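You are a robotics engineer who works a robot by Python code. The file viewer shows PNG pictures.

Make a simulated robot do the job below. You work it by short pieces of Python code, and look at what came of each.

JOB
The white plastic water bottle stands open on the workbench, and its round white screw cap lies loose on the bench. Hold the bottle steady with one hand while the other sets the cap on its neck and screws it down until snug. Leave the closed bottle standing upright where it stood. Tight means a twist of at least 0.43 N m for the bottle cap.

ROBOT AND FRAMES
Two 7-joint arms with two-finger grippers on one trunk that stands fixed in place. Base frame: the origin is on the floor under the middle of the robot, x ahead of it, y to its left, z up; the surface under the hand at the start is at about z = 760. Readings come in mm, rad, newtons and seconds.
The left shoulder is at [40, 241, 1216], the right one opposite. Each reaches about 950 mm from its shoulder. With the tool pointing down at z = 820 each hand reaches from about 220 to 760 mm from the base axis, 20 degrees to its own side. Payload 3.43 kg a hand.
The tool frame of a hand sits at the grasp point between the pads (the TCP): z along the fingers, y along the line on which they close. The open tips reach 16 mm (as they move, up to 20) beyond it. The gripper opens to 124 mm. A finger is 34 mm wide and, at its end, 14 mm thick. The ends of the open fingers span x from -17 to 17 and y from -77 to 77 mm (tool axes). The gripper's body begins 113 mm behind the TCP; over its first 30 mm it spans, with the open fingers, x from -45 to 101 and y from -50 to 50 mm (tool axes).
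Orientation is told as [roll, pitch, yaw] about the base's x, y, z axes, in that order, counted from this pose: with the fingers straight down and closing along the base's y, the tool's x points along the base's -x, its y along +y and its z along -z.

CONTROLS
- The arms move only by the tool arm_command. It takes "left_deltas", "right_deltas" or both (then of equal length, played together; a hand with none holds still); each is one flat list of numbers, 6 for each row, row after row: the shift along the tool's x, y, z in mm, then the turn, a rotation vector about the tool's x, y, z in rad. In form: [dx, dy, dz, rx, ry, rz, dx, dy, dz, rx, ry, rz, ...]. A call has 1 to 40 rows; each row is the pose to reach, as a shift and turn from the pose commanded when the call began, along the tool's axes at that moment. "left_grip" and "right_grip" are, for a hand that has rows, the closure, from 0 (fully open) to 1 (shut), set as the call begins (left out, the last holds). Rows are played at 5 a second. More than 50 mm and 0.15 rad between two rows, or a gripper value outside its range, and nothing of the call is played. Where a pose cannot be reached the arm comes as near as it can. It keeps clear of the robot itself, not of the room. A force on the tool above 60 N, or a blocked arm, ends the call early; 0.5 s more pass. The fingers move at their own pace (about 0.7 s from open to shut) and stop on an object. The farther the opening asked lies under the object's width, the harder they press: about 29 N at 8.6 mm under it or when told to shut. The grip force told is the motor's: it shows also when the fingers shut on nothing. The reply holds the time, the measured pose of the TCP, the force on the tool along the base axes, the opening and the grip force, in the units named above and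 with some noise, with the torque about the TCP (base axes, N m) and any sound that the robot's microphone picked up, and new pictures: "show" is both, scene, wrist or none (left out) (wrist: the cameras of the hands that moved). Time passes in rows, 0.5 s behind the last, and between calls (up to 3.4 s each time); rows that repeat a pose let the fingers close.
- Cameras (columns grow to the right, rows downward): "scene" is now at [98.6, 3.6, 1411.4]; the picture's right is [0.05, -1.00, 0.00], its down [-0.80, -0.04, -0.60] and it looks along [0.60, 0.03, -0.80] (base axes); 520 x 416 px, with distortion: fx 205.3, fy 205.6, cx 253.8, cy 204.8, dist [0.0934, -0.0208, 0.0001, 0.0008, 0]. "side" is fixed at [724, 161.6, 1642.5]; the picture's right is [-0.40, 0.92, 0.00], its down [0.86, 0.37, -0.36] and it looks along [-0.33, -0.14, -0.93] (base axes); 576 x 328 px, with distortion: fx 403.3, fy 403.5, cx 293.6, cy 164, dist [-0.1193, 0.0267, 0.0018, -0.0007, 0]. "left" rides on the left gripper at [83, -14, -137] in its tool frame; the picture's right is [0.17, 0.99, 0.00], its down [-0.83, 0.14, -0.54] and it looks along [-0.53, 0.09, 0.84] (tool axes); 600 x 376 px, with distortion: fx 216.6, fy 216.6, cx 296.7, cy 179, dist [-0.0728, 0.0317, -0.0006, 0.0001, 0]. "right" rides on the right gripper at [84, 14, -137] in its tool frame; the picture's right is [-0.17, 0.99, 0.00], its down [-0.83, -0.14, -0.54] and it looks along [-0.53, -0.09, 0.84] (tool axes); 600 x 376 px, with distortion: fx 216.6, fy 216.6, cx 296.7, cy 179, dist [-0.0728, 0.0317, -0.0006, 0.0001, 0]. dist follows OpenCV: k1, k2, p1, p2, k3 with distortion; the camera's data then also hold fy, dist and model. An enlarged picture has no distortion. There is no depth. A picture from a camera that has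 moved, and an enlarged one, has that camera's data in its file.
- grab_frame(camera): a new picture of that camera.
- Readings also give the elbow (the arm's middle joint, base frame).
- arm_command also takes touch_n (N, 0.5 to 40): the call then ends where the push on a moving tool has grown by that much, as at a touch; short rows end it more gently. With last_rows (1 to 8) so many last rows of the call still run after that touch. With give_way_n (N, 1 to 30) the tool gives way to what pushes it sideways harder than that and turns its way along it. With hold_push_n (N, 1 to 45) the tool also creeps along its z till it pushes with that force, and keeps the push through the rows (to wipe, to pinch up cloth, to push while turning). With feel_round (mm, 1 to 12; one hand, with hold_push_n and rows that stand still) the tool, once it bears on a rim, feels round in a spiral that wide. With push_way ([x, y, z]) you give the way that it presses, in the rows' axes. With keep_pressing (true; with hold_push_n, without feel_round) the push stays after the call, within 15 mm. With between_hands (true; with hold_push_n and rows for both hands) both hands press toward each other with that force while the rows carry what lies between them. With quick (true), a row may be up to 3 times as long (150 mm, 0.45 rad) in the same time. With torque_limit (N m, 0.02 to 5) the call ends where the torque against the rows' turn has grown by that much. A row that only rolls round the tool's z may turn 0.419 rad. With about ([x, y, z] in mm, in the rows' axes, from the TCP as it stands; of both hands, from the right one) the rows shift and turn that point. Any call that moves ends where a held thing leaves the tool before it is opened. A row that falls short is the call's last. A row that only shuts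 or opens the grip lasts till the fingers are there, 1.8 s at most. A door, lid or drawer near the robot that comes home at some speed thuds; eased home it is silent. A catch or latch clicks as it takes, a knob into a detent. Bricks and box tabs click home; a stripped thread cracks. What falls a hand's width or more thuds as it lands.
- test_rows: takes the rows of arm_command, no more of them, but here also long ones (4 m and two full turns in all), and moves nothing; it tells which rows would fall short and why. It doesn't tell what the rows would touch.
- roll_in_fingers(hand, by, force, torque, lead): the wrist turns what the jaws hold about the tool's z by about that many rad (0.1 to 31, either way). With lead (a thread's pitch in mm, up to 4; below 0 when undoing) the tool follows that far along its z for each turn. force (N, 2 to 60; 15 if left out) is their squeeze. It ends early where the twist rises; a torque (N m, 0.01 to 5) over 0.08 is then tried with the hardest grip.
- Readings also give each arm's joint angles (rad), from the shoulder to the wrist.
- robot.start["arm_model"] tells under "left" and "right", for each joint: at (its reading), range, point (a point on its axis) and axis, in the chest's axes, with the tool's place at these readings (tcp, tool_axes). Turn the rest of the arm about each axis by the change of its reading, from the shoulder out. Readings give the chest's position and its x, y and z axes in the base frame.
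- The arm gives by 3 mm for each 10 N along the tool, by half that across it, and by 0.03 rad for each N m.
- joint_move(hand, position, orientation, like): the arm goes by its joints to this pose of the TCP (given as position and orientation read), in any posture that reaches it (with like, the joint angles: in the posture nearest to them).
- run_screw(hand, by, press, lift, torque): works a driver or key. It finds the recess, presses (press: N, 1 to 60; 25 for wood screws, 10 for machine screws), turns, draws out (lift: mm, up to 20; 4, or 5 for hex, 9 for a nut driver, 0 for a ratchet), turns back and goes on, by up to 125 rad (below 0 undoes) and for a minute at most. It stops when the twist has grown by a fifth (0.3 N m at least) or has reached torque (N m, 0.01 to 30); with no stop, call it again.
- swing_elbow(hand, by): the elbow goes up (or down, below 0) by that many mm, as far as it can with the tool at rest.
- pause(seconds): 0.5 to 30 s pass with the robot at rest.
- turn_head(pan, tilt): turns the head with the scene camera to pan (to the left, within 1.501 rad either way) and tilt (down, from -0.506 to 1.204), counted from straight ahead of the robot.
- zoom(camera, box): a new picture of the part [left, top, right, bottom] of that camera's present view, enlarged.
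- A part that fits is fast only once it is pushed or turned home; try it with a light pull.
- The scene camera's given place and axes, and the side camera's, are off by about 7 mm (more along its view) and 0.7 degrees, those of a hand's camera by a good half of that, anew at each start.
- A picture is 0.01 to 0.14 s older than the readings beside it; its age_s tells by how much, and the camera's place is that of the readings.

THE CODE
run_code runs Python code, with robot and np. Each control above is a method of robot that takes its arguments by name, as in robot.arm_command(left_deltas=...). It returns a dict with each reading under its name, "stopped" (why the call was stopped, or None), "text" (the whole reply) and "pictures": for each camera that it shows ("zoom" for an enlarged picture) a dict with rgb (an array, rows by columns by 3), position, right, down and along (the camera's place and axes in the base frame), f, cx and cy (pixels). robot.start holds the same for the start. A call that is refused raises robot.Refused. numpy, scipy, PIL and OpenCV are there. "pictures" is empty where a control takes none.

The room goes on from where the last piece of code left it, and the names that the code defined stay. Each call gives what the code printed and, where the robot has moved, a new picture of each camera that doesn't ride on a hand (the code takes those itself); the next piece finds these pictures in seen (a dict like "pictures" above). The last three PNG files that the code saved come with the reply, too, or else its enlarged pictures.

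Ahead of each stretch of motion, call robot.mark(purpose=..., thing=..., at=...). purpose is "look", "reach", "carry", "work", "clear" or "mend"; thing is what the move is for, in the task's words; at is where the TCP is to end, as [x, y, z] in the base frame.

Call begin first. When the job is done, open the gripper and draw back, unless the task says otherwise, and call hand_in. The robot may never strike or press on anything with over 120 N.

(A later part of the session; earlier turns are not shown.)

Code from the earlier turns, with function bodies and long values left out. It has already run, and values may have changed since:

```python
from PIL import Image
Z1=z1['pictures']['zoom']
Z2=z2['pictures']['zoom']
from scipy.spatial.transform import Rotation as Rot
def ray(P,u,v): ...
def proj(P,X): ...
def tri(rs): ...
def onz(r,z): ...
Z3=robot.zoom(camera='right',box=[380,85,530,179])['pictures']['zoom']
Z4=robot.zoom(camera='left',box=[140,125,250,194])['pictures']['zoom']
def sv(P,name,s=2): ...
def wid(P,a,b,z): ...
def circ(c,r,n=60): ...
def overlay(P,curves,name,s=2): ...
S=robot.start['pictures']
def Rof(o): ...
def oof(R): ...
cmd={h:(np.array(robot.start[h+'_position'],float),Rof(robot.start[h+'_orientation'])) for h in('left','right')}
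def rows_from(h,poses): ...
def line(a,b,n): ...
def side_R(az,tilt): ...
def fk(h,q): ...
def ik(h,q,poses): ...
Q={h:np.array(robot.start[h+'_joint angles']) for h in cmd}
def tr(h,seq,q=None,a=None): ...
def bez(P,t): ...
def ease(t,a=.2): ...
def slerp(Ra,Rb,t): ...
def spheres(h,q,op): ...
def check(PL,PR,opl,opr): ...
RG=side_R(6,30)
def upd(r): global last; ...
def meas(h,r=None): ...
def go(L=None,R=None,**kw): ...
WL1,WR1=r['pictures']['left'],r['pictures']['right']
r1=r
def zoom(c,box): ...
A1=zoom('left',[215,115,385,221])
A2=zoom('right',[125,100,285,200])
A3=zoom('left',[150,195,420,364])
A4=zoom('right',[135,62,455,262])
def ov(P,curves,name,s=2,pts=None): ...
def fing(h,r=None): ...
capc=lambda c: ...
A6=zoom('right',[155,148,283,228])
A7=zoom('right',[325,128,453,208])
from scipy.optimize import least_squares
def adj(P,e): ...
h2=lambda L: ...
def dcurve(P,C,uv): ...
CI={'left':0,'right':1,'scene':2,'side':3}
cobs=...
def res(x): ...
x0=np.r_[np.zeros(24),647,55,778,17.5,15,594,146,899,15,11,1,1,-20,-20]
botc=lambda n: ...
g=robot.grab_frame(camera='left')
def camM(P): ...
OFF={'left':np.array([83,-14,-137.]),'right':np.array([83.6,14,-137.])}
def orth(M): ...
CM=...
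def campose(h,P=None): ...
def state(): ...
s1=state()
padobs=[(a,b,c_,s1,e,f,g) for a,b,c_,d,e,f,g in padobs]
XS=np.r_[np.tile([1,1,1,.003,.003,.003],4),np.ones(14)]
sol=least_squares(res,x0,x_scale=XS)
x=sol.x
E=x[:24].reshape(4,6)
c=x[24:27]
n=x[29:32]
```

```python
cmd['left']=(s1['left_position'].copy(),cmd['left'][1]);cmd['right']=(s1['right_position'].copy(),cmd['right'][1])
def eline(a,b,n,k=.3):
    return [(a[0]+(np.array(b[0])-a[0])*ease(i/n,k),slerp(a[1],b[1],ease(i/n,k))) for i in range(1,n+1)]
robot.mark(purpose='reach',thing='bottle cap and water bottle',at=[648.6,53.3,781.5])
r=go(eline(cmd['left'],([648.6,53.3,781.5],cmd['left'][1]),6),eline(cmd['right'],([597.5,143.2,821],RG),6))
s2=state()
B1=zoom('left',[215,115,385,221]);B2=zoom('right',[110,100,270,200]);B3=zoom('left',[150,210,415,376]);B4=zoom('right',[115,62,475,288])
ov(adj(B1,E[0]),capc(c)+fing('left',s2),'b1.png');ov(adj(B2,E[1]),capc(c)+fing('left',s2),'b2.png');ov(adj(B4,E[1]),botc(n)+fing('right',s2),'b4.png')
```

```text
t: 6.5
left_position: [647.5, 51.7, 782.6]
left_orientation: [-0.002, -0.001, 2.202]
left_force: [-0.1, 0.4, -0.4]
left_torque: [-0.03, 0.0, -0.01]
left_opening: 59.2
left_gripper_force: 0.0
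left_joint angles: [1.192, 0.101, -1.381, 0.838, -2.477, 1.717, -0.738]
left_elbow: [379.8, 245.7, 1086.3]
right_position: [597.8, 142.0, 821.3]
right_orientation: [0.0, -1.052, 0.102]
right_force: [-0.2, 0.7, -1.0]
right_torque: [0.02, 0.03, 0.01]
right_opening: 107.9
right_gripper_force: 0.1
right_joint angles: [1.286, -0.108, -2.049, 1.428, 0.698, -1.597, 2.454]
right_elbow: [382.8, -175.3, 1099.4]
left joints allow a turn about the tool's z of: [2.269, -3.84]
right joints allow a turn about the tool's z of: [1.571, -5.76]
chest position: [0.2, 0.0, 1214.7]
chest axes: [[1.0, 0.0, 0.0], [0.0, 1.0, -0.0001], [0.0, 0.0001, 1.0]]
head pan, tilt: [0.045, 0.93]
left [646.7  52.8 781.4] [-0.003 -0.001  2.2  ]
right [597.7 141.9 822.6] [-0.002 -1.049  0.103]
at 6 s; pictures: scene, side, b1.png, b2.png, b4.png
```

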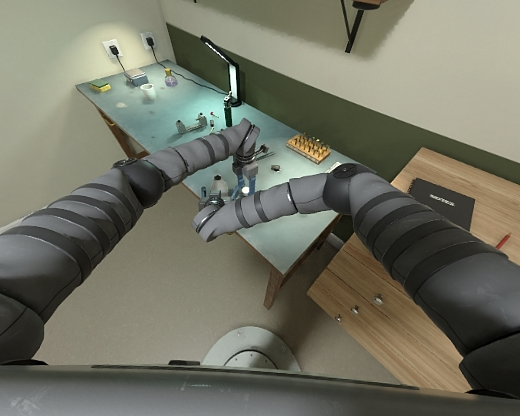

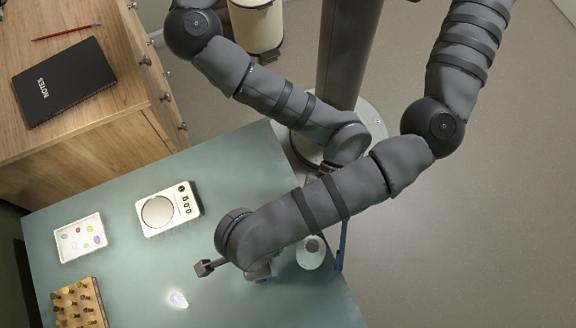

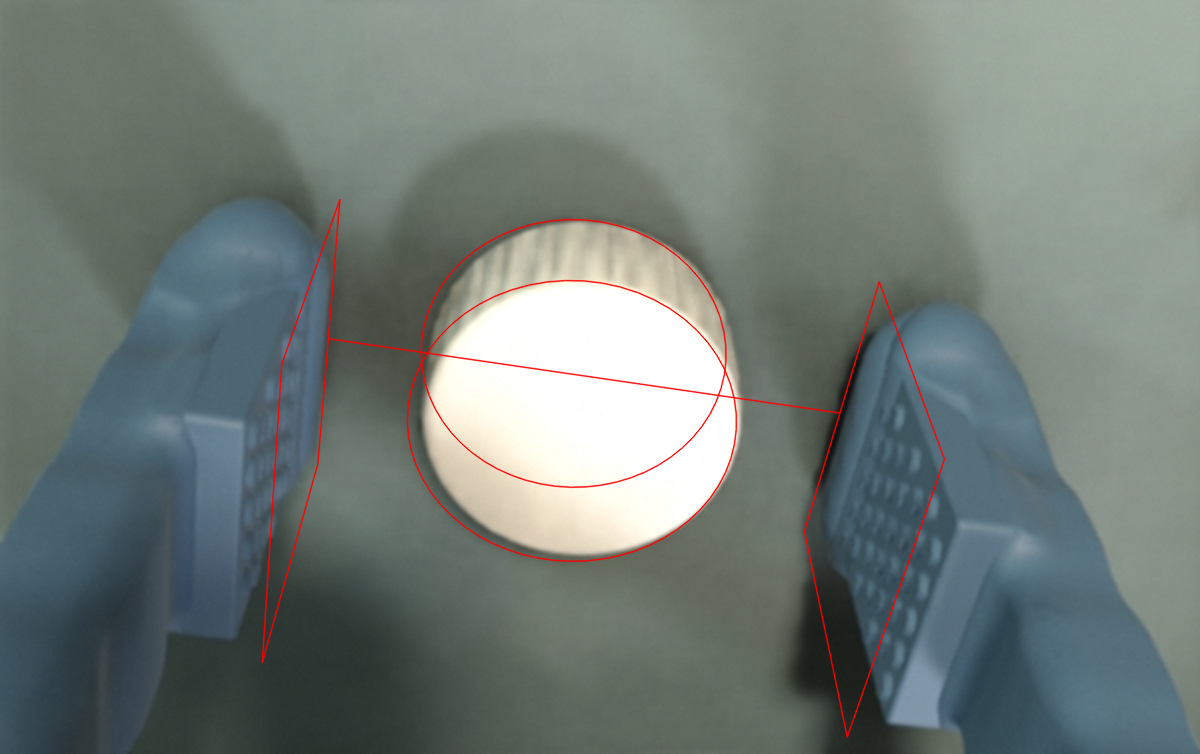

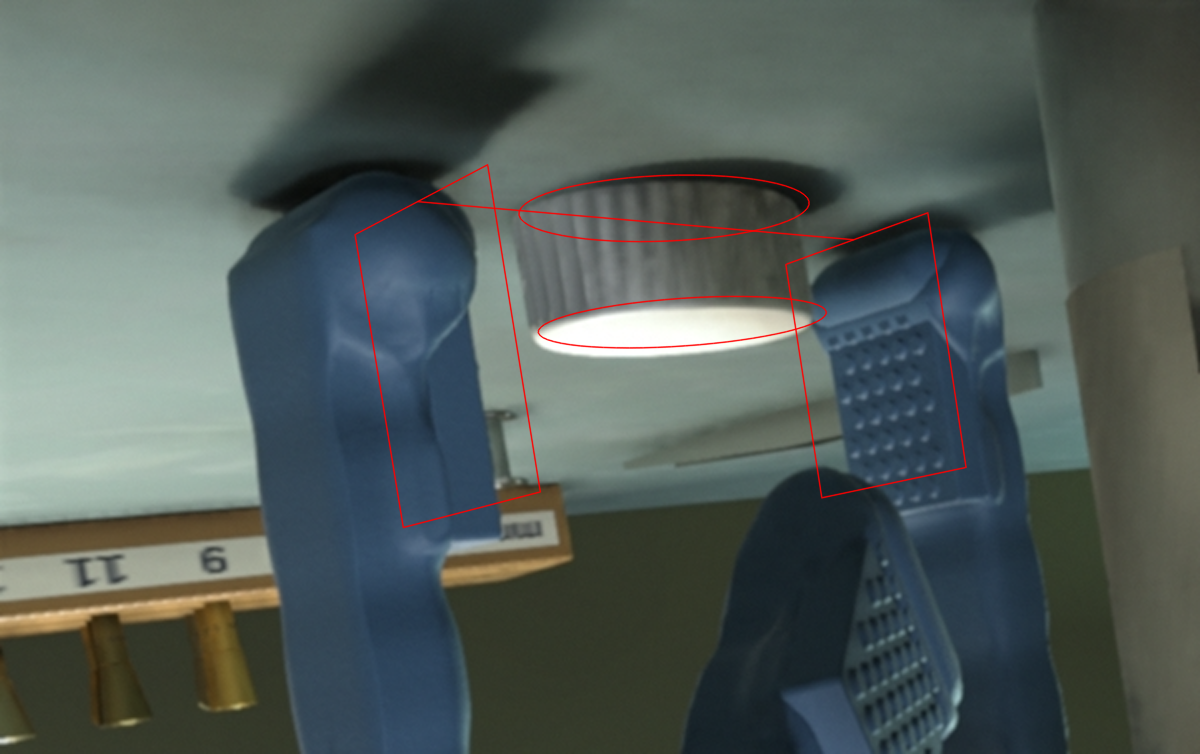

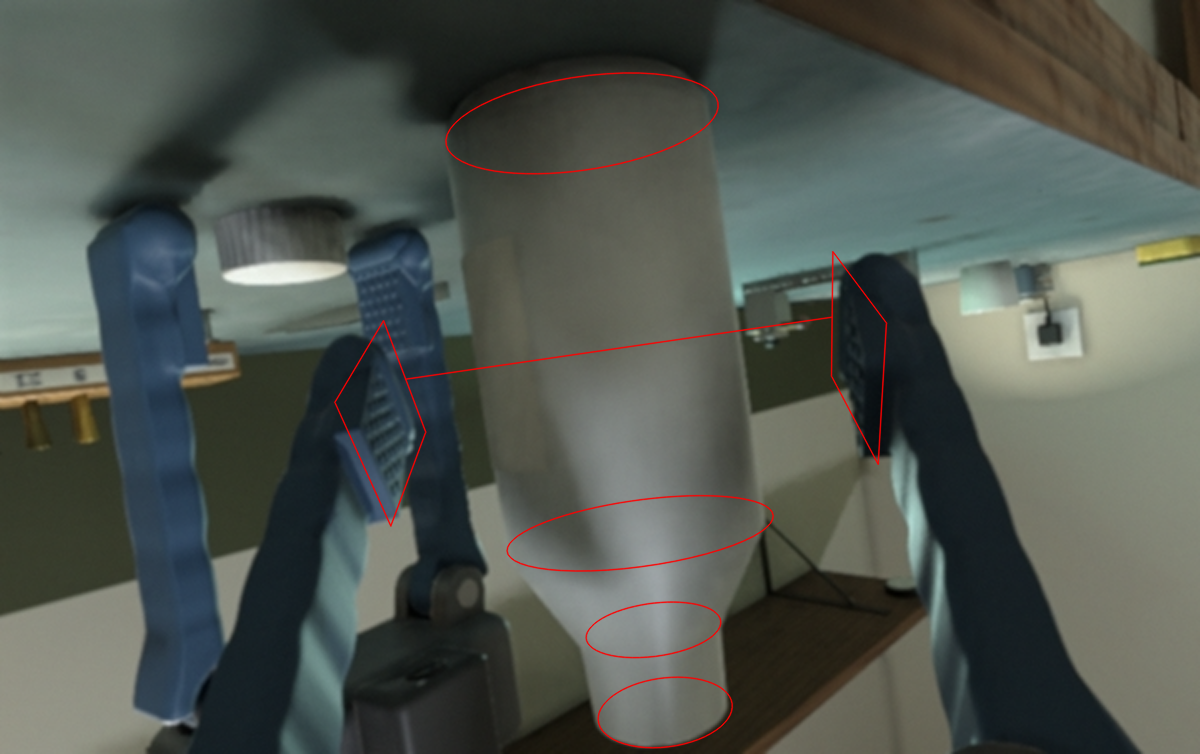

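```python
r2=r
s0=dict(robot.start)
stops={0:(robot.start,S['left'],S['right']),1:(r1,WL1,WR1),2:(r2,B1,B2)}
def basepose(k,h):
    rr=stops[k][0];P=stops[k][1 if h=='left' else 2]
    a,Ra=meas(h,rr);b,Rb=campose(h,P);return (a+b)/2,orth(Ra+Rb)
for k in stops:
    for h in('left','right'):
        f=fk(h,stops[k][0][h+'_joint angles'])[0];print(k,h,f.round(1),(meas(h,stops[k][0])[0]-f).round(1),(campose(h,stops[k][1 if h=='left' else 2])[0]-f).round(1))
PO=[(P,cam,1,h,sx,sy,uv) for P,cam,h,rr,sx,sy,uv in padobs]+[(B2,'right',2,'left',-1,1,(501,539)),(B2,'right',2,'left',-1,-1,(957,503))]
CO=[(P,cam,0 if any(P is z for z in(Z1,Z2,Z3,Z4)) else 1,k,uv) for P,cam,k,uv in cobs]
CO+=[(B1,'left',2,'cap',h2([(422,418),(742,412),(583,555),(583,280)])),(B1,'left',2,'capb',h2([(583,220)])),
(B2,'right',2,'cap',h2([(530,338),(818,319),(680,304),(650,357)])),(B2,'right',2,'capb',h2([(670,179)])),
(B4,'right',2,'neck',h2([(593,718),(728,703),(650,748)]))]
BP={(k,h):basepose(k,h) for k in stops for h in('left','right')}
def camat(P,h,p,R):
    D=dict(P);D['position']=p+R@OFF[h];D['right'],D['down'],D['along']=(R@CM[h]).T;return D
def res2(x):
    E=x[:24].reshape(4,6);c=x[24:27];rc_,hc=x[27:29];n=x[29:32];rn_=x[32];w,yl,yr,zl,zr=x[33:38];D=x[38:].reshape(3,2,3);o=list(x[38:]/.7)
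    for i in range(4):
        s=(2.5,.0045) if i<2 else (5,.008);o+=list(E[i,:3]/s[0])+list(E[i,3:]/s[1])
    pose=lambda k,h:(BP[k,h][0]+D[k,CI[h]],BP[k,h][1])
    cm=lambda P,cam,k:adj(camat(P,cam,*pose(k,cam)) if CI[cam]<2 else P,E[CI[cam]])
    for P,cam,k,h,sx,sy,uv in PO:
        p,R=pose(k,h);X=p+R@[sx*w,sy*(stops[k][0][h+'_opening']/2+(yl if h=='left' else yr)),zl if h=='left' else zr]
        o+=list((proj(cm(P,cam,k),X)[0]-h2(uv))/(1 if cam==h else 2))
    for P,cam,k,nm,uv in CO:
        C={'cap':circ(c,rc_,120),'capb':circ(c-[0,0,hc],rc_,120),'neck':circ(n,rn_,120)}[nm]
        o+=list(dcurve(cm(P,cam,k),C,uv)/1.2)
    return np.array(o)
sol=least_squares(res2,np.r_[x0,np.zeros(18)],x_scale=np.r_[XS,np.ones(18)])
x=sol.x;E=x[:24].reshape(4,6);print(E);print(x[24:38],sol.cost);D=x[38:].reshape(3,2,3);print(D.reshape(6,3))
c=x[24:27];n=x[29:32]
pl=BP[2,'left'][0]+D[2,0];pr=BP[2,'right'][0]+D[2,1];print(pl,pr)
print('cap in left tool',BP[2,'left'][1].T@(c-pl));print('bottle in right tool',BP[2,'right'][1].T@(np.r_[n[:2],pr[2]]-pr))
```

```text
0 left [ 408.8  272.9 1051.7] [0.3 0.  1.5] [-1.6  1.   1.5]
0 right [ 562.7 -161.7 1051.9] [-0.5  0.4  0.9] [1.  0.1 0.5]
1 left [649.2  55.8 823.6] [-0.4 -0.  -0.7] [-0.2  1.7  1. ]
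1 right [574.3 144.  834.5] [-1.7  0.2  1.3] [0.6 0.2 0.4]
2 left [647.6  51.7 780.2] [-0.1 -0.   2.4] [-0.9  1.1  1.1]
2 right [597.  142.5 821. ] [ 0.8 -0.5  0.3] [ 0.8 -0.7  1.6]
[[-0.084 -2.264  1.872  0.006 -0.006  0.003]
 [-1.537 -1.448  1.436  0.003 -0.    -0.001]
 [ 4.604  0.36   4.825  0.004  0.005 -0.002]
 [-0.313 -2.971 -2.868 -0.001  0.    -0.006]]
[648.124  52.07  776.364  17.35   15.498 592.6   142.659 896.837  15.114  12.09    2.695  -4.022 -21.856 -21.683] 21.37392804945292
[[-0.047 -0.274  0.099]
 [ 0.113 -0.148 -0.122]
 [-0.437 -0.252  0.125]
 [ 0.256  0.224  0.105]
 [ 0.198 -0.155 -0.444]
 [-0.11   0.712  0.245]]
[647.321  52.102 781.534] [597.656 142.638 822.216]
cap in left tool [ 0.505 -0.618  5.171]
bottle in right tool [ 2.499  0.531 -4.363]
at 6 s; pictures: none, as the robot has not moved
```

```python
cmd['left']=(pl.copy(),cmd['left'][1]);cmd['right']=(pr.copy(),cmd['right'][1])
FKO={'left':pl-fk('left',Q['left'])[0],'right':pr-fk('right',Q['right'])[0]}
tl=(np.r_[c[:2],pl[2]],cmd['left'][1]);trr=(pr+0.5*RG[:,1],RG)
robot.mark(purpose='reach',thing='bottle cap and water bottle',at=[float(v) for v in tl[0]])
r=go([tl]*3,[trr]*3,left_grip=.85,right_grip=.66);r3=r
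s3=state()
C1=zoom('left',[215,115,385,221]);C2=zoom('right',[110,100,270,200]);C4=zoom('right',[115,62,475,288]);C5=zoom('right',[250,225,378,305])
ov(adj(camat(C1,'left',*tl),E[0]),capc(c),'b1.png');ov(adj(camat(C2,'right',trr[0],BP[2,'right'][1]),E[1]),capc(c),'b2.png');ov(adj(camat(C4,'right',trr[0],BP[2,'right'][1]),E[1]),botc(n),'b4.png')
```

```text
t: 8.4
left_position: [648.3, 53.0, 781.1]
left_orientation: [-0.002, -0.001, 2.202]
left_force: [-0.3, -0.5, 0.0]
left_mean force: [-0.21, 0.32, 0.02]
left_torque: [0.0, 0.05, 0.02]
left_opening: 33.9
left_gripper_force: 28.5
left_joint angles: [1.194, 0.098, -1.381, 0.831, -2.477, 1.717, -0.74]
left_elbow: [386.1, 243.8, 1086.1]
right_position: [597.8, 141.8, 821.2]
right_orientation: [-0.002, -1.048, 0.106]
right_force: [-0.1, 0.2, -0.4]
right_mean force: [0.23, 0.12, 0.37]
right_torque: [-0.05, 0.02, 0.03]
right_opening: 54.0
right_gripper_force: 28.7
right_joint angles: [1.286, -0.108, -2.051, 1.428, 0.7, -1.597, 2.454]
right_elbow: [383.8, -172.5, 1099.9]
left joints allow a turn about the tool's z of: [2.269, -3.84]
right joints allow a turn about the tool's z of: [1.571, -5.76]
chest position: [0.2, -0.1, 1214.7]
chest axes: [[1.0, 0.0, 0.0], [0.0, 1.0, 0.0], [0.0, 0.0, 1.0]]
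head pan, tilt: [0.045, 0.93]
left [649.1  50.5 781.8] [-0.002 -0.001  2.2  ]
right [597.7 141.6 822.7] [-0.005 -1.049  0.104]
at 8 s; pictures: scene, side, b1.png, b2.png, b4.png
```

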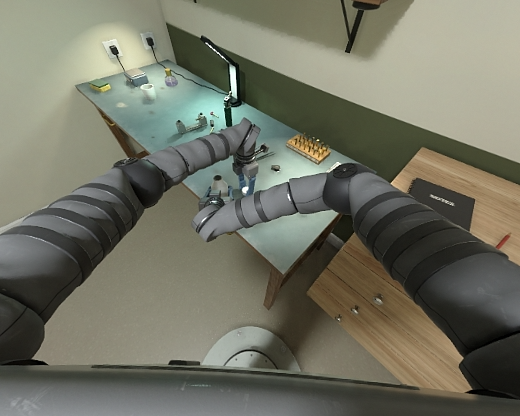

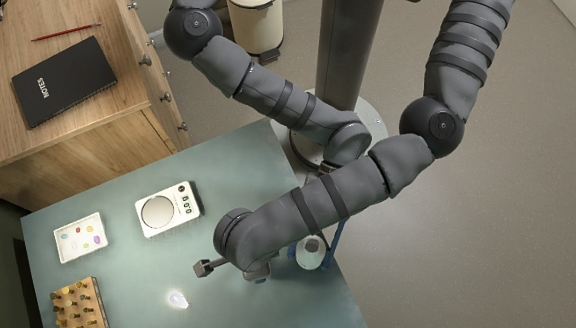

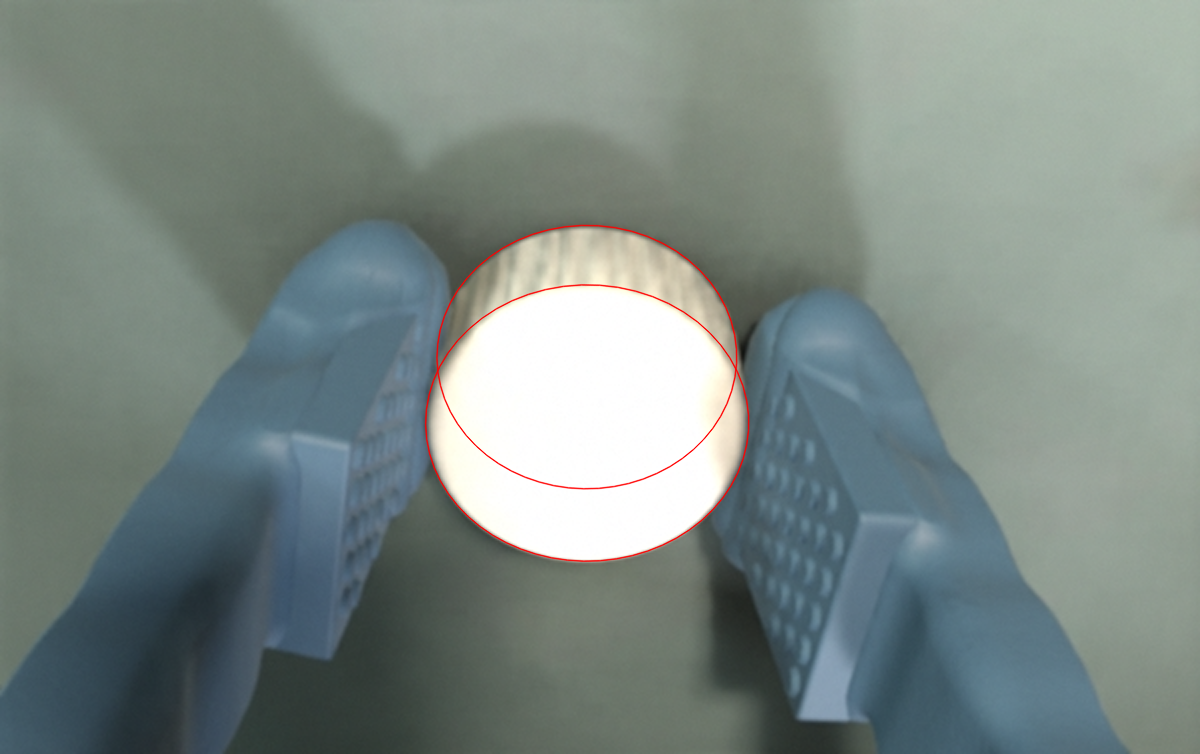

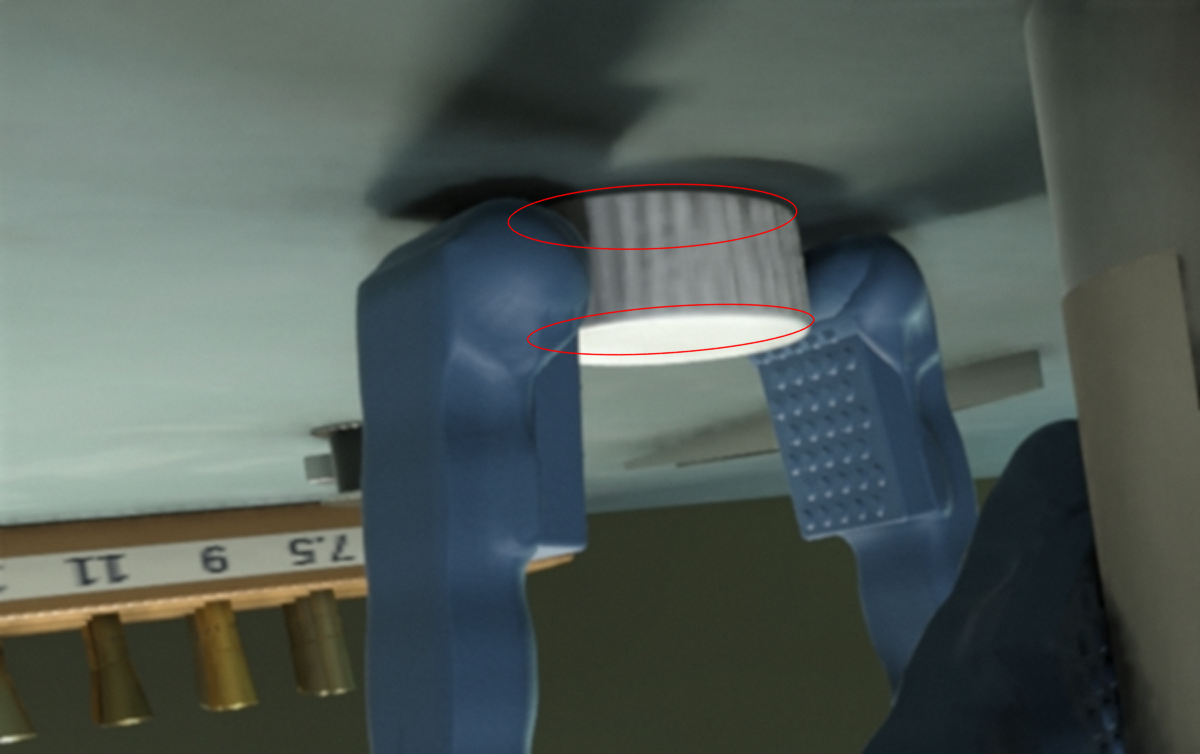

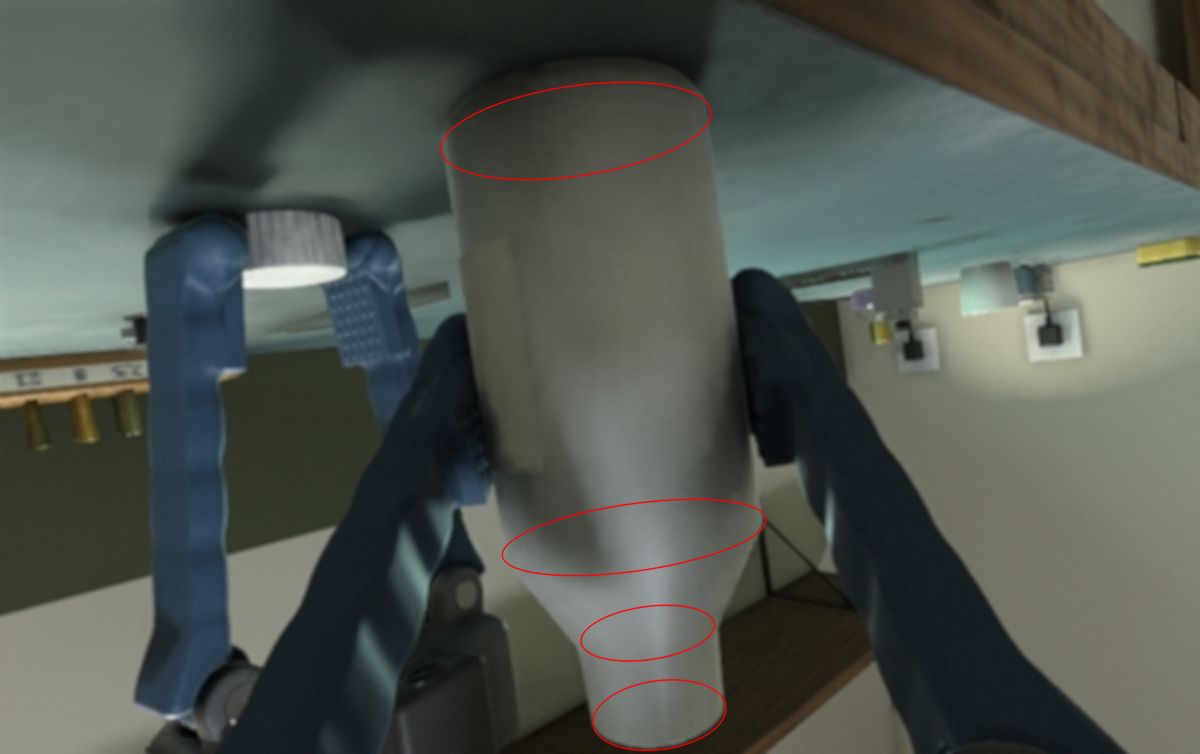

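```python
def rows_from(h,poses):
    p0,Rc=cmd[h];out=[];prev=np.zeros(3)
    for p,R in poses:
        v=Rot.from_matrix(Rc.T@R).as_rotvec();a=np.linalg.norm(v)
        if a>1e-6: v=min([v*(1+2*np.pi*k/a) for k in(-1,0,1)],key=lambda w:np.linalg.norm(w-prev))
        prev=v;out+=list(Rc.T@(np.array(p)-p0))+list(v)
    return [float(x) for x in out]
N=28;p0=cmd['left'][0];H=np.r_[n[:2],925]
PL=[(bez([p0,p0+[0,0,120],[625,90,965],H+[0,0,30],H],ease(i/N,.15)),Rof([0,0,2.2+3.65*ease(i/N,.11)])) for i in range(1,N+1)]
check(PL,[cmd['right']]*N,34,56)
print(np.abs(np.diff(np.array(rows_from('left',PL)).reshape(-1,6),axis=0)).max(0))
print(robot.test_rows(left_deltas=rows_from('left',PL))['text'])
```

```text
0 [648.  52. 784.] [598. 143. 822.] arms 44 L-bottle 43 R-bottle -17
1 [648.  52. 791.] [598. 143. 822.] arms 45 L-bottle 46 R-bottle -17
2 [648.  53. 802.] [598. 143. 822.] arms 42 L-bottle 52 R-bottle -17
3 [647.  53. 818.] [598. 143. 822.] arms 38 L-bottle 51 R-bottle -17
4 [646.  55. 835.] [598. 143. 822.] arms 34 L-bottle 46 R-bottle -17
5 [645.  58. 851.] [598. 143. 822.] arms 34 L-bottle 42 R-bottle -17
6 [643.  61. 866.] [598. 143. 822.] arms 36 L-bottle 37 R-bottle -17
7 [641.  64. 879.] [598. 143. 822.] arms 41 L-bottle 33 R-bottle -17
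8 [638.  69. 891.] [598. 143. 822.] arms 47 L-bottle 32 R-bottle -17
9 [635.  73. 902.] [598. 143. 822.] arms 51 L-bottle 31 R-bottle -17
10 [632.  78. 911.] [598. 143. 822.] arms 55 L-bottle 28 R-bottle -17
11 [629.  83. 920.] [598. 143. 822.] arms 59 L-bottle 27 R-bottle -17
12 [626.  89. 927.] [598. 143. 822.] arms 62 L-bottle 27 R-bottle -17
13 [622.  95. 933.] [598. 143. 822.] arms 64 L-bottle 28 R-bottle -17
14 [619. 100. 937.] [598. 143. 822.] arms 64 L-bottle 29 R-bottle -17
15 [615. 106. 941.] [598. 143. 822.] arms 61 L-bottle 31 R-bottle -17
16 [612. 112. 943.] [598. 143. 822.] arms 57 L-bottle 32 R-bottle -17
17 [608. 117. 945.] [598. 143. 822.] arms 54 L-bottle 32 R-bottle -17
18 [605. 122. 945.] [598. 143. 822.] arms 51 L-bottle 32 R-bottle -17
19 [602. 127. 944.] [598. 143. 822.] arms 48 L-bottle 32 R-bottle -17
20 [599. 132. 943.] [598. 143. 822.] arms 45 L-bottle 30 R-bottle -17
21 [597. 135. 941.] [598. 143. 822.] arms 44 L-bottle 26 R-bottle -17
22 [595. 138. 937.] [598. 143. 822.] arms 42 L-bottle 22 R-bottle -17
23 [594. 141. 934.] [598. 143. 822.] arms 42 L-bottle 18 R-bottle -17
24 [593. 142. 930.] [598. 143. 822.] arms 42 L-bottle 14 R-bottle -17
25 [593. 143. 927.] [598. 143. 822.] arms 43 L-bottle 12 R-bottle -17
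26 [593. 143. 926.] [598. 143. 822.] arms 44 L-bottle 10 R-bottle -17
27 [593. 143. 925.] [598. 143. 822.] arms 44 L-bottle 9 R-bottle -17
[ 1.03  0.34 -0.81  1.46 -3.3   2.64  2.39] [ 1.29 -0.11 -2.05  1.43  0.7  -1.59  2.45]
[ 6.706  0.533 17.133  0.     0.     0.146]
every row is in reach
at 8 s; pictures: scene, side
```

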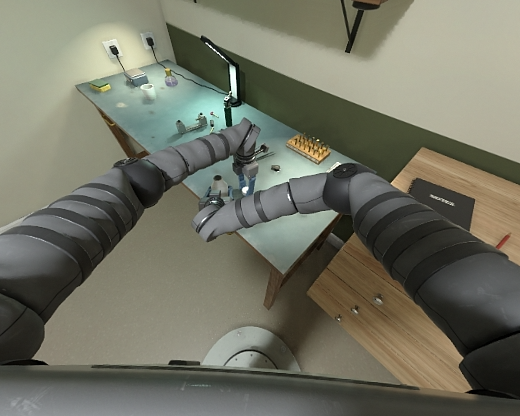

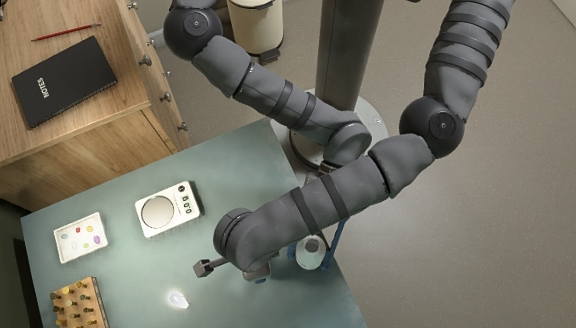

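```python
robot.mark(purpose='carry',thing='bottle cap',at=[float(v) for v in H])
r=go(PL);r4=r
s4=state();print(fk('left',Q['left'])[0]+FKO['left'])
D1=zoom('left',[215,115,385,221]);D5=zoom('right',[235,230,395,330]);D6=zoom('scene',[190,148,250,196])
ch=H-[0,0,5]
ov(adj(camat(D1,'left',H,campose('left',D1)[1]),E[0]),capc(ch)+botc(n),'b1.png');ov(adj(camat(D5,'right',trr[0],BP[2,'right'][1]),E[1]),capc(ch)+botc(n),'b2.png');ov(adj(D6,E[2]),capc(ch)+botc(n),'b4.png')
```

```text
t: 14.5
left_position: [591.7, 143.0, 924.2]
left_orientation: [-0.003, 0.001, -0.434]
left_force: [-0.4, 0.2, -0.1]
left_torque: [-0.03, 0.01, 0.01]
left_opening: 33.9
left_gripper_force: 28.3
left_joint angles: [1.267, 0.48, -1.225, 1.457, -2.608, 2.154, 2.868]
left_elbow: [366.3, 384.5, 1127.0]
right_position: [597.8, 141.8, 821.2]
right_orientation: [-0.002, -1.048, 0.106]
right_force: [-0.8, -0.5, -0.4]
right_torque: [-0.09, 0.02, -0.04]
right_opening: 54.0
right_gripper_force: 28.6
right_joint angles: [1.286, -0.108, -2.051, 1.428, 0.7, -1.597, 2.454]
right_elbow: [383.8, -172.5, 1099.9]
left joints allow a turn about the tool's z of: [6.109, -0.175]
chest position: [0.2, -0.1, 1214.7]
chest axes: [[1.0, 0.0, 0.0], [0.0, 1.0, 0.0], [0.0, 0.0, 1.0]]
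head pan, tilt: [0.045, 0.93]
left [589.2 143.4 925.7] [-0.004  0.003 -0.434]
right [597.6 141.6 822.7] [-0.005 -1.049  0.105]
[591.98  142.811 924.845]
at 15 s; pictures: scene, side, b1.png, b2.png, b4.png
```

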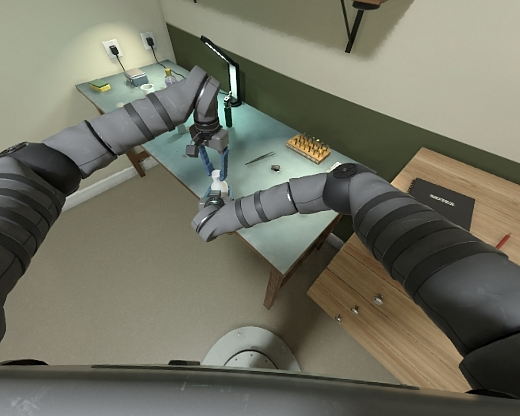

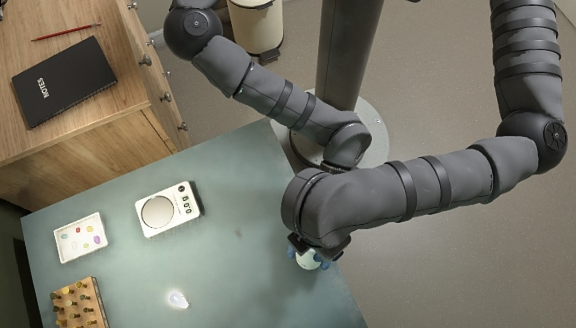

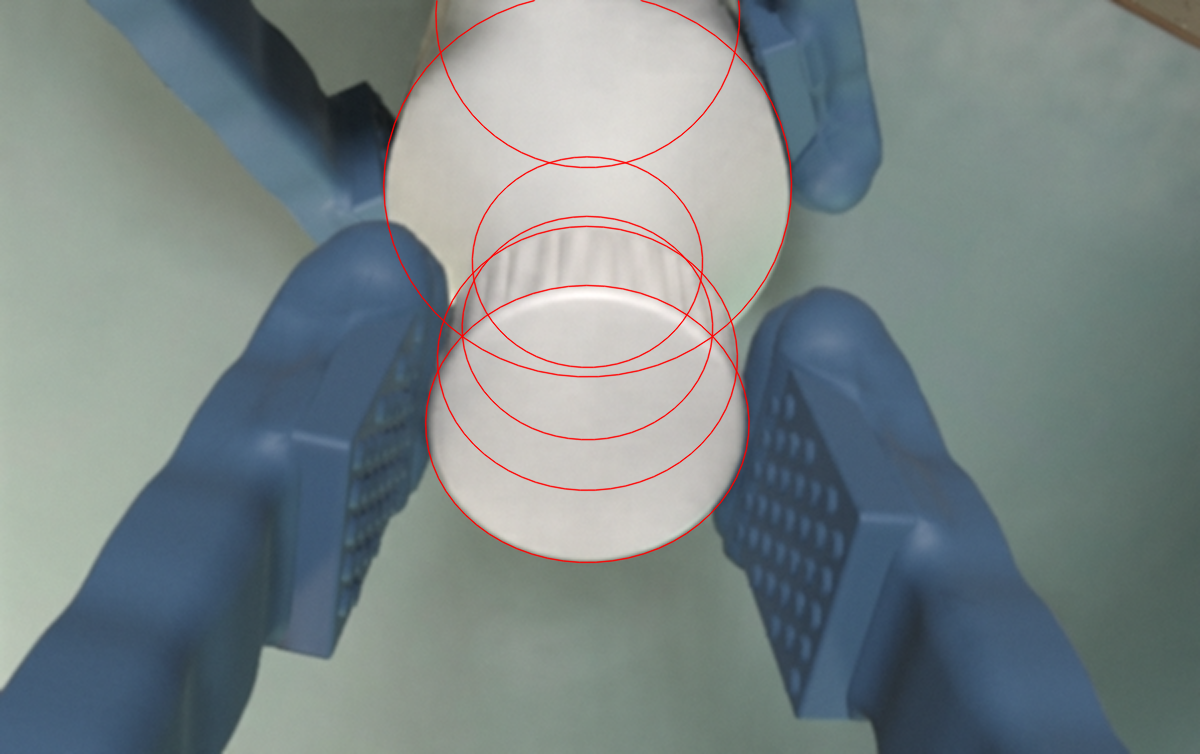

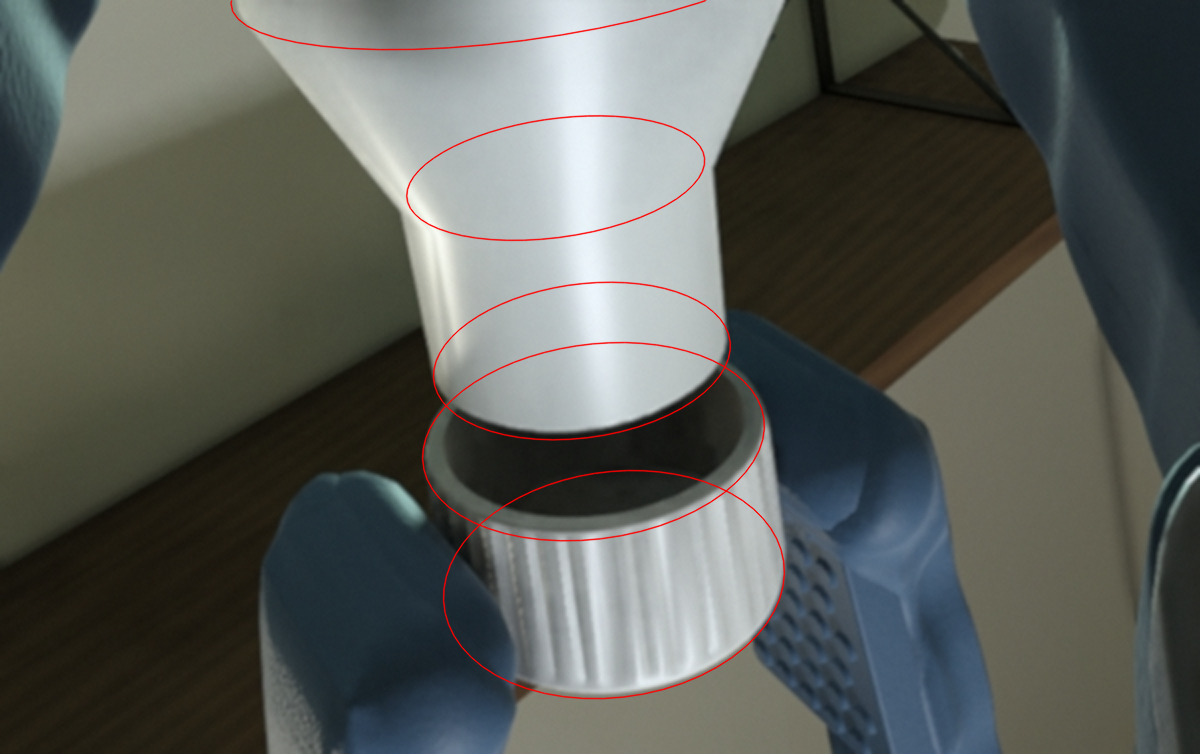

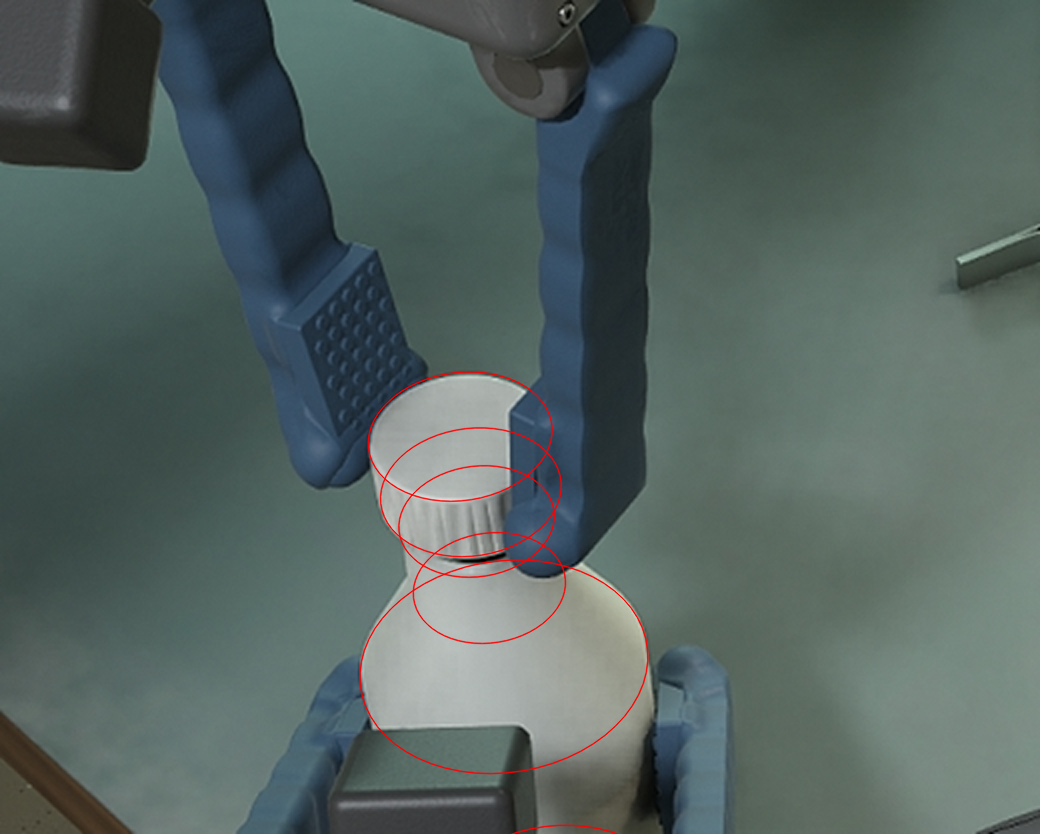

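```python
robot.mark(purpose='carry',thing='bottle cap',at=[float(H[0]),float(H[1]),908.])
Rl=cmd['left'][1]
r=go([(H-[0,0,d],Rl) for d in (3,6,8,10,12,14,15.5,17,18.5,20,21.5)],touch_n=4);r5=r
print(fk('left',Q['left'])[0]+FKO['left'])
def look():
    global F1,F5,F6
    pk=fk('left',Q['left'])[0]+FKO['left']+[.6,-.1,.15];print('tcp',pk,'right',fk('right',Q['right'])[0]+FKO['right'])
    F1=zoom('left',[215,115,385,221]);F5=zoom('right',[235,220,395,320]);F6=zoom('scene',[190,152,250,200])
    ch=pk-[0,0,5]
    ov(adj(camat(F1,'left',pk,campose('left',F1)[1]),E[0]),capc(ch)+botc(n)[2:3],'b1.png');ov(adj(camat(F5,'right',trr[0],BP[2,'right'][1]),E[1]),capc(ch)+botc(n)[1:],'b2.png');ov(adj(F6,E[2]),botc(n)[2:],'b4.png')
    return pk
pk=look()
```

```text
t: 16.2
left_position: [592.2, 142.6, 917.7]
left_orientation: [-0.003, 0.001, -0.434]
left_force: [-1.4, -0.6, 0.9]
left_torque: [0.01, -0.05, 0.02]
left_opening: 33.9
left_gripper_force: 28.7
left_joint angles: [1.255, 0.478, -1.225, 1.452, -2.611, 2.138, 2.868]
left_elbow: [365.9, 384.5, 1119.2]
right_position: [597.8, 141.8, 821.2]
right_orientation: [-0.003, -1.048, 0.106]
right_force: [-0.1, 0.0, 0.7]
right_torque: [-0.08, -0.02, -0.02]
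right_opening: 54.0
right_gripper_force: 28.9
right_joint angles: [1.286, -0.11, -2.049, 1.428, 0.7, -1.597, 2.454]
right_elbow: [383.8, -172.5, 1099.9]
left joints allow a turn about the tool's z of: [6.109, -0.175]
chest position: [0.2, -0.1, 1214.7]
chest axes: [[1.0, 0.0, 0.0], [0.0, 1.0, 0.0], [0.0, 0.0, 1.0]]
head pan, tilt: [0.045, 0.93]
stopped in row 6 (left hand): the force on the tool changed by as much as was asked; the commanded pose now lies on the row's line, as far along as the tool got
[593.014 142.693 917.755]
tcp [593.614 142.593 917.905] right [596.721 143.717 822.052]
at 16 s; pictures: scene, side, b1.png, b2.png, b4.png
```

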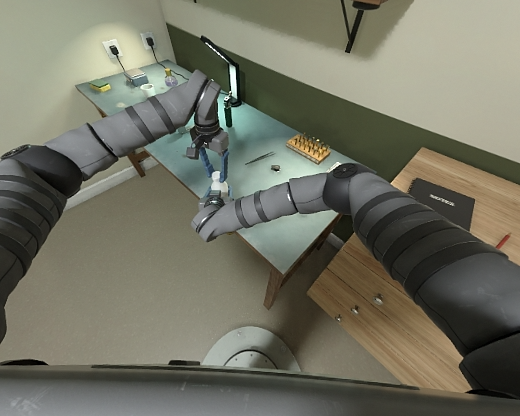

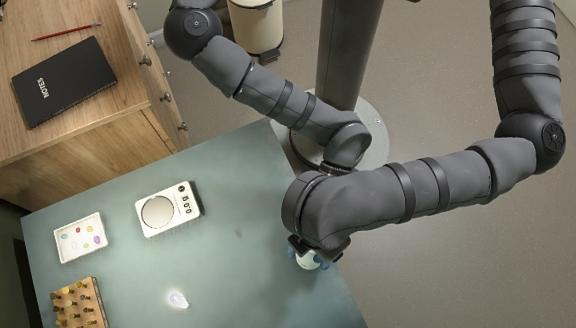

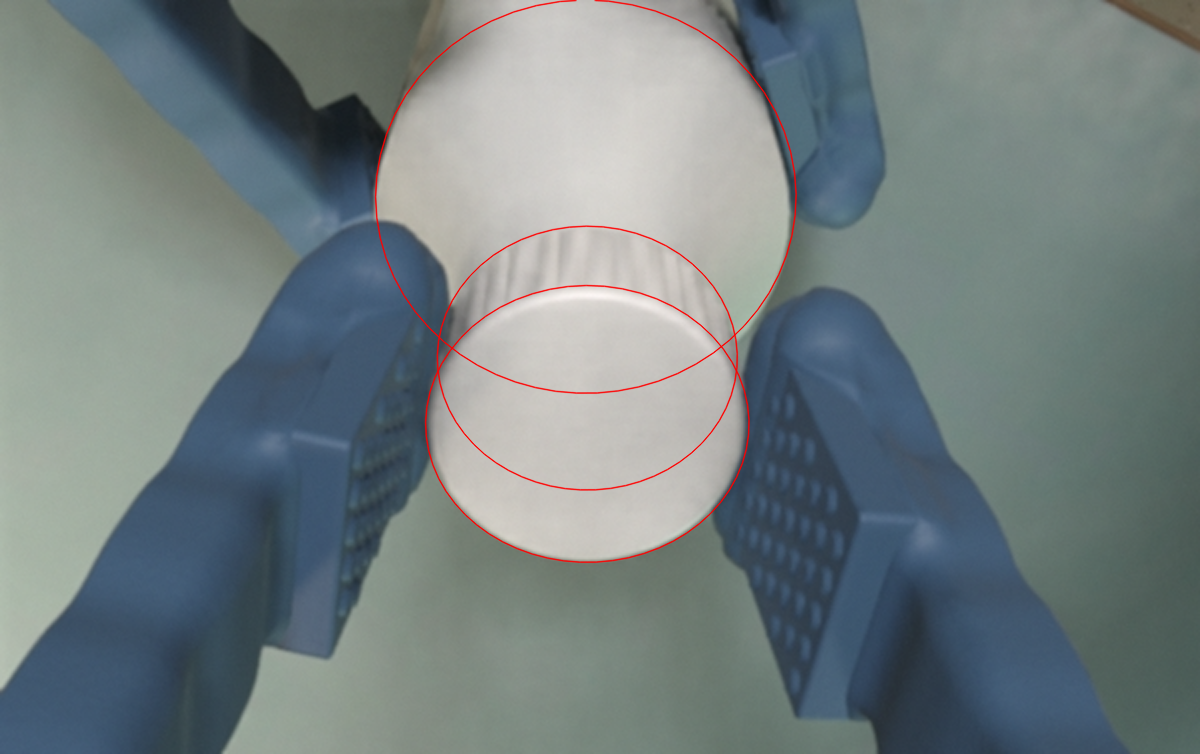

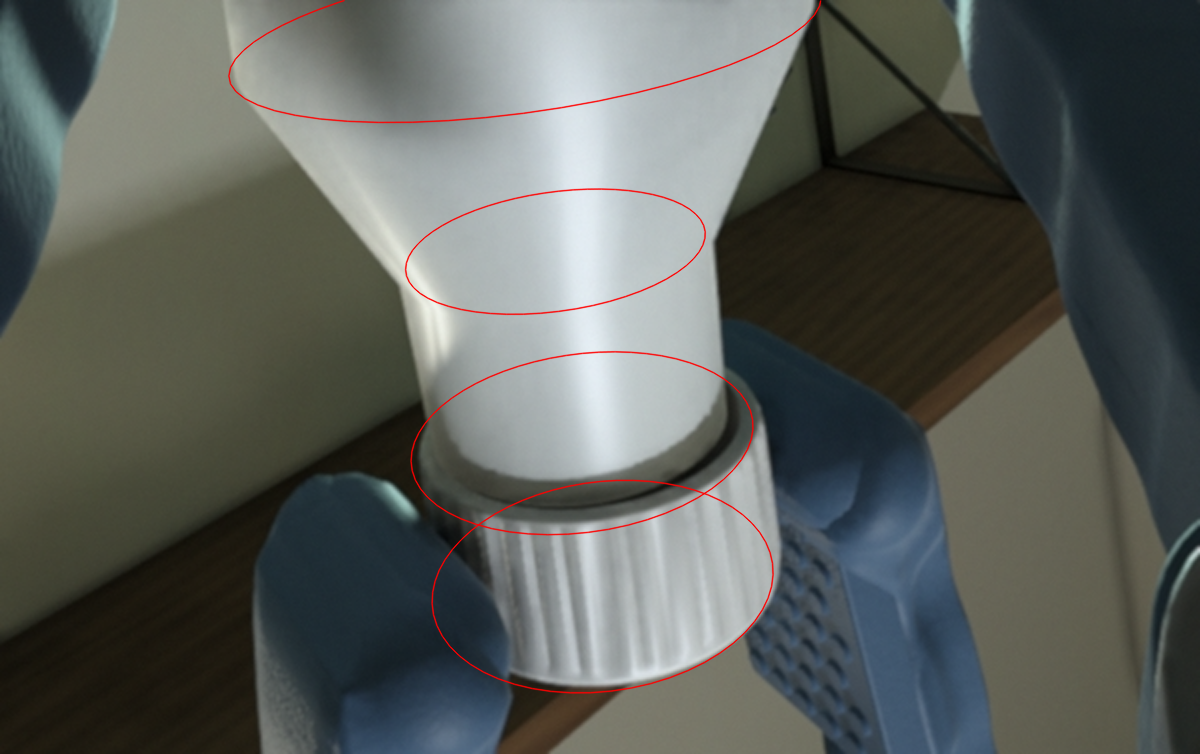

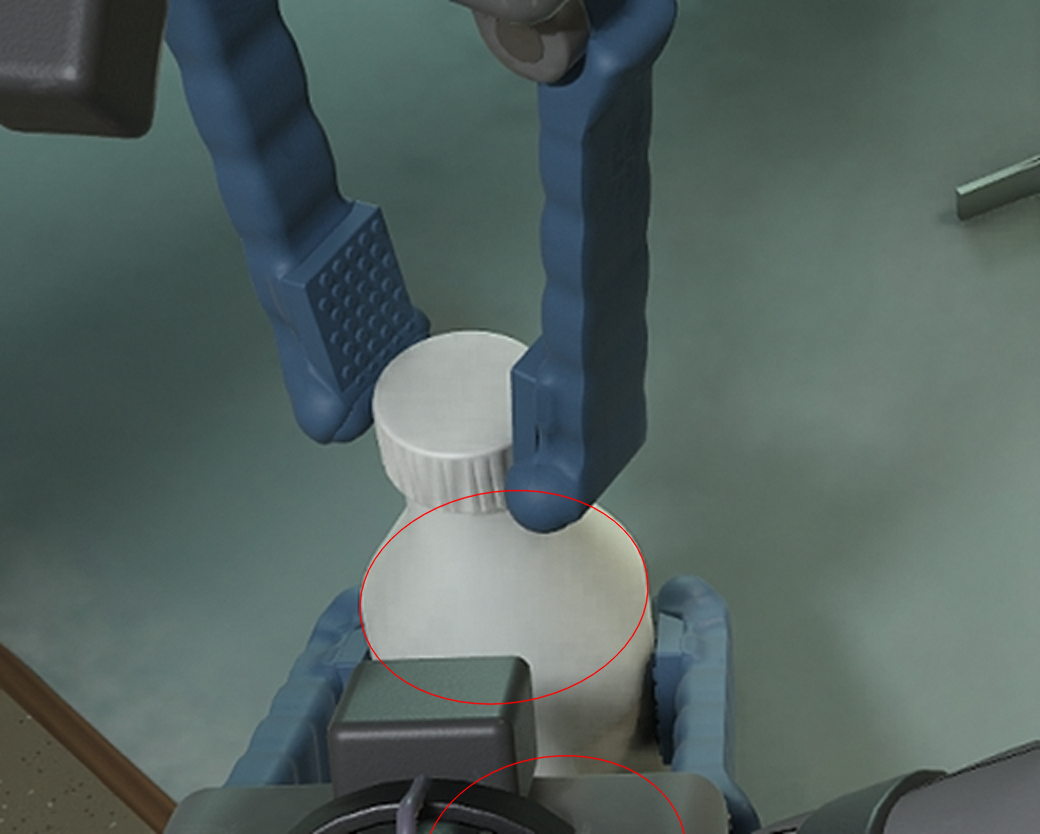

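```python
G1=zoom('right',[264,247,364,310]);sv(G1,'g1.png')
print({k:v for k,v in G1.items() if k!='rgb'})
im=Image.fromarray(G1['rgb']).crop((130,70,480,290)).resize((1400,880),Image.BICUBIC);im=im.point(lambda v:255*(v/255)**.6);im.save('g2.png')
```

```text
{'position': array([436.7, 139.6, 818.5]), 'right': array([-0.016,  0.99 ,  0.141]), 'down': array([-0.04 , -0.142,  0.989]), 'along': array([0.999, 0.01 , 0.042]), 'f': 1229.0, 'cx': 198.5, 'cy': -389.2, 'age_s': 0.025}
at 16 s; pictures: g1.png, g2.png
```

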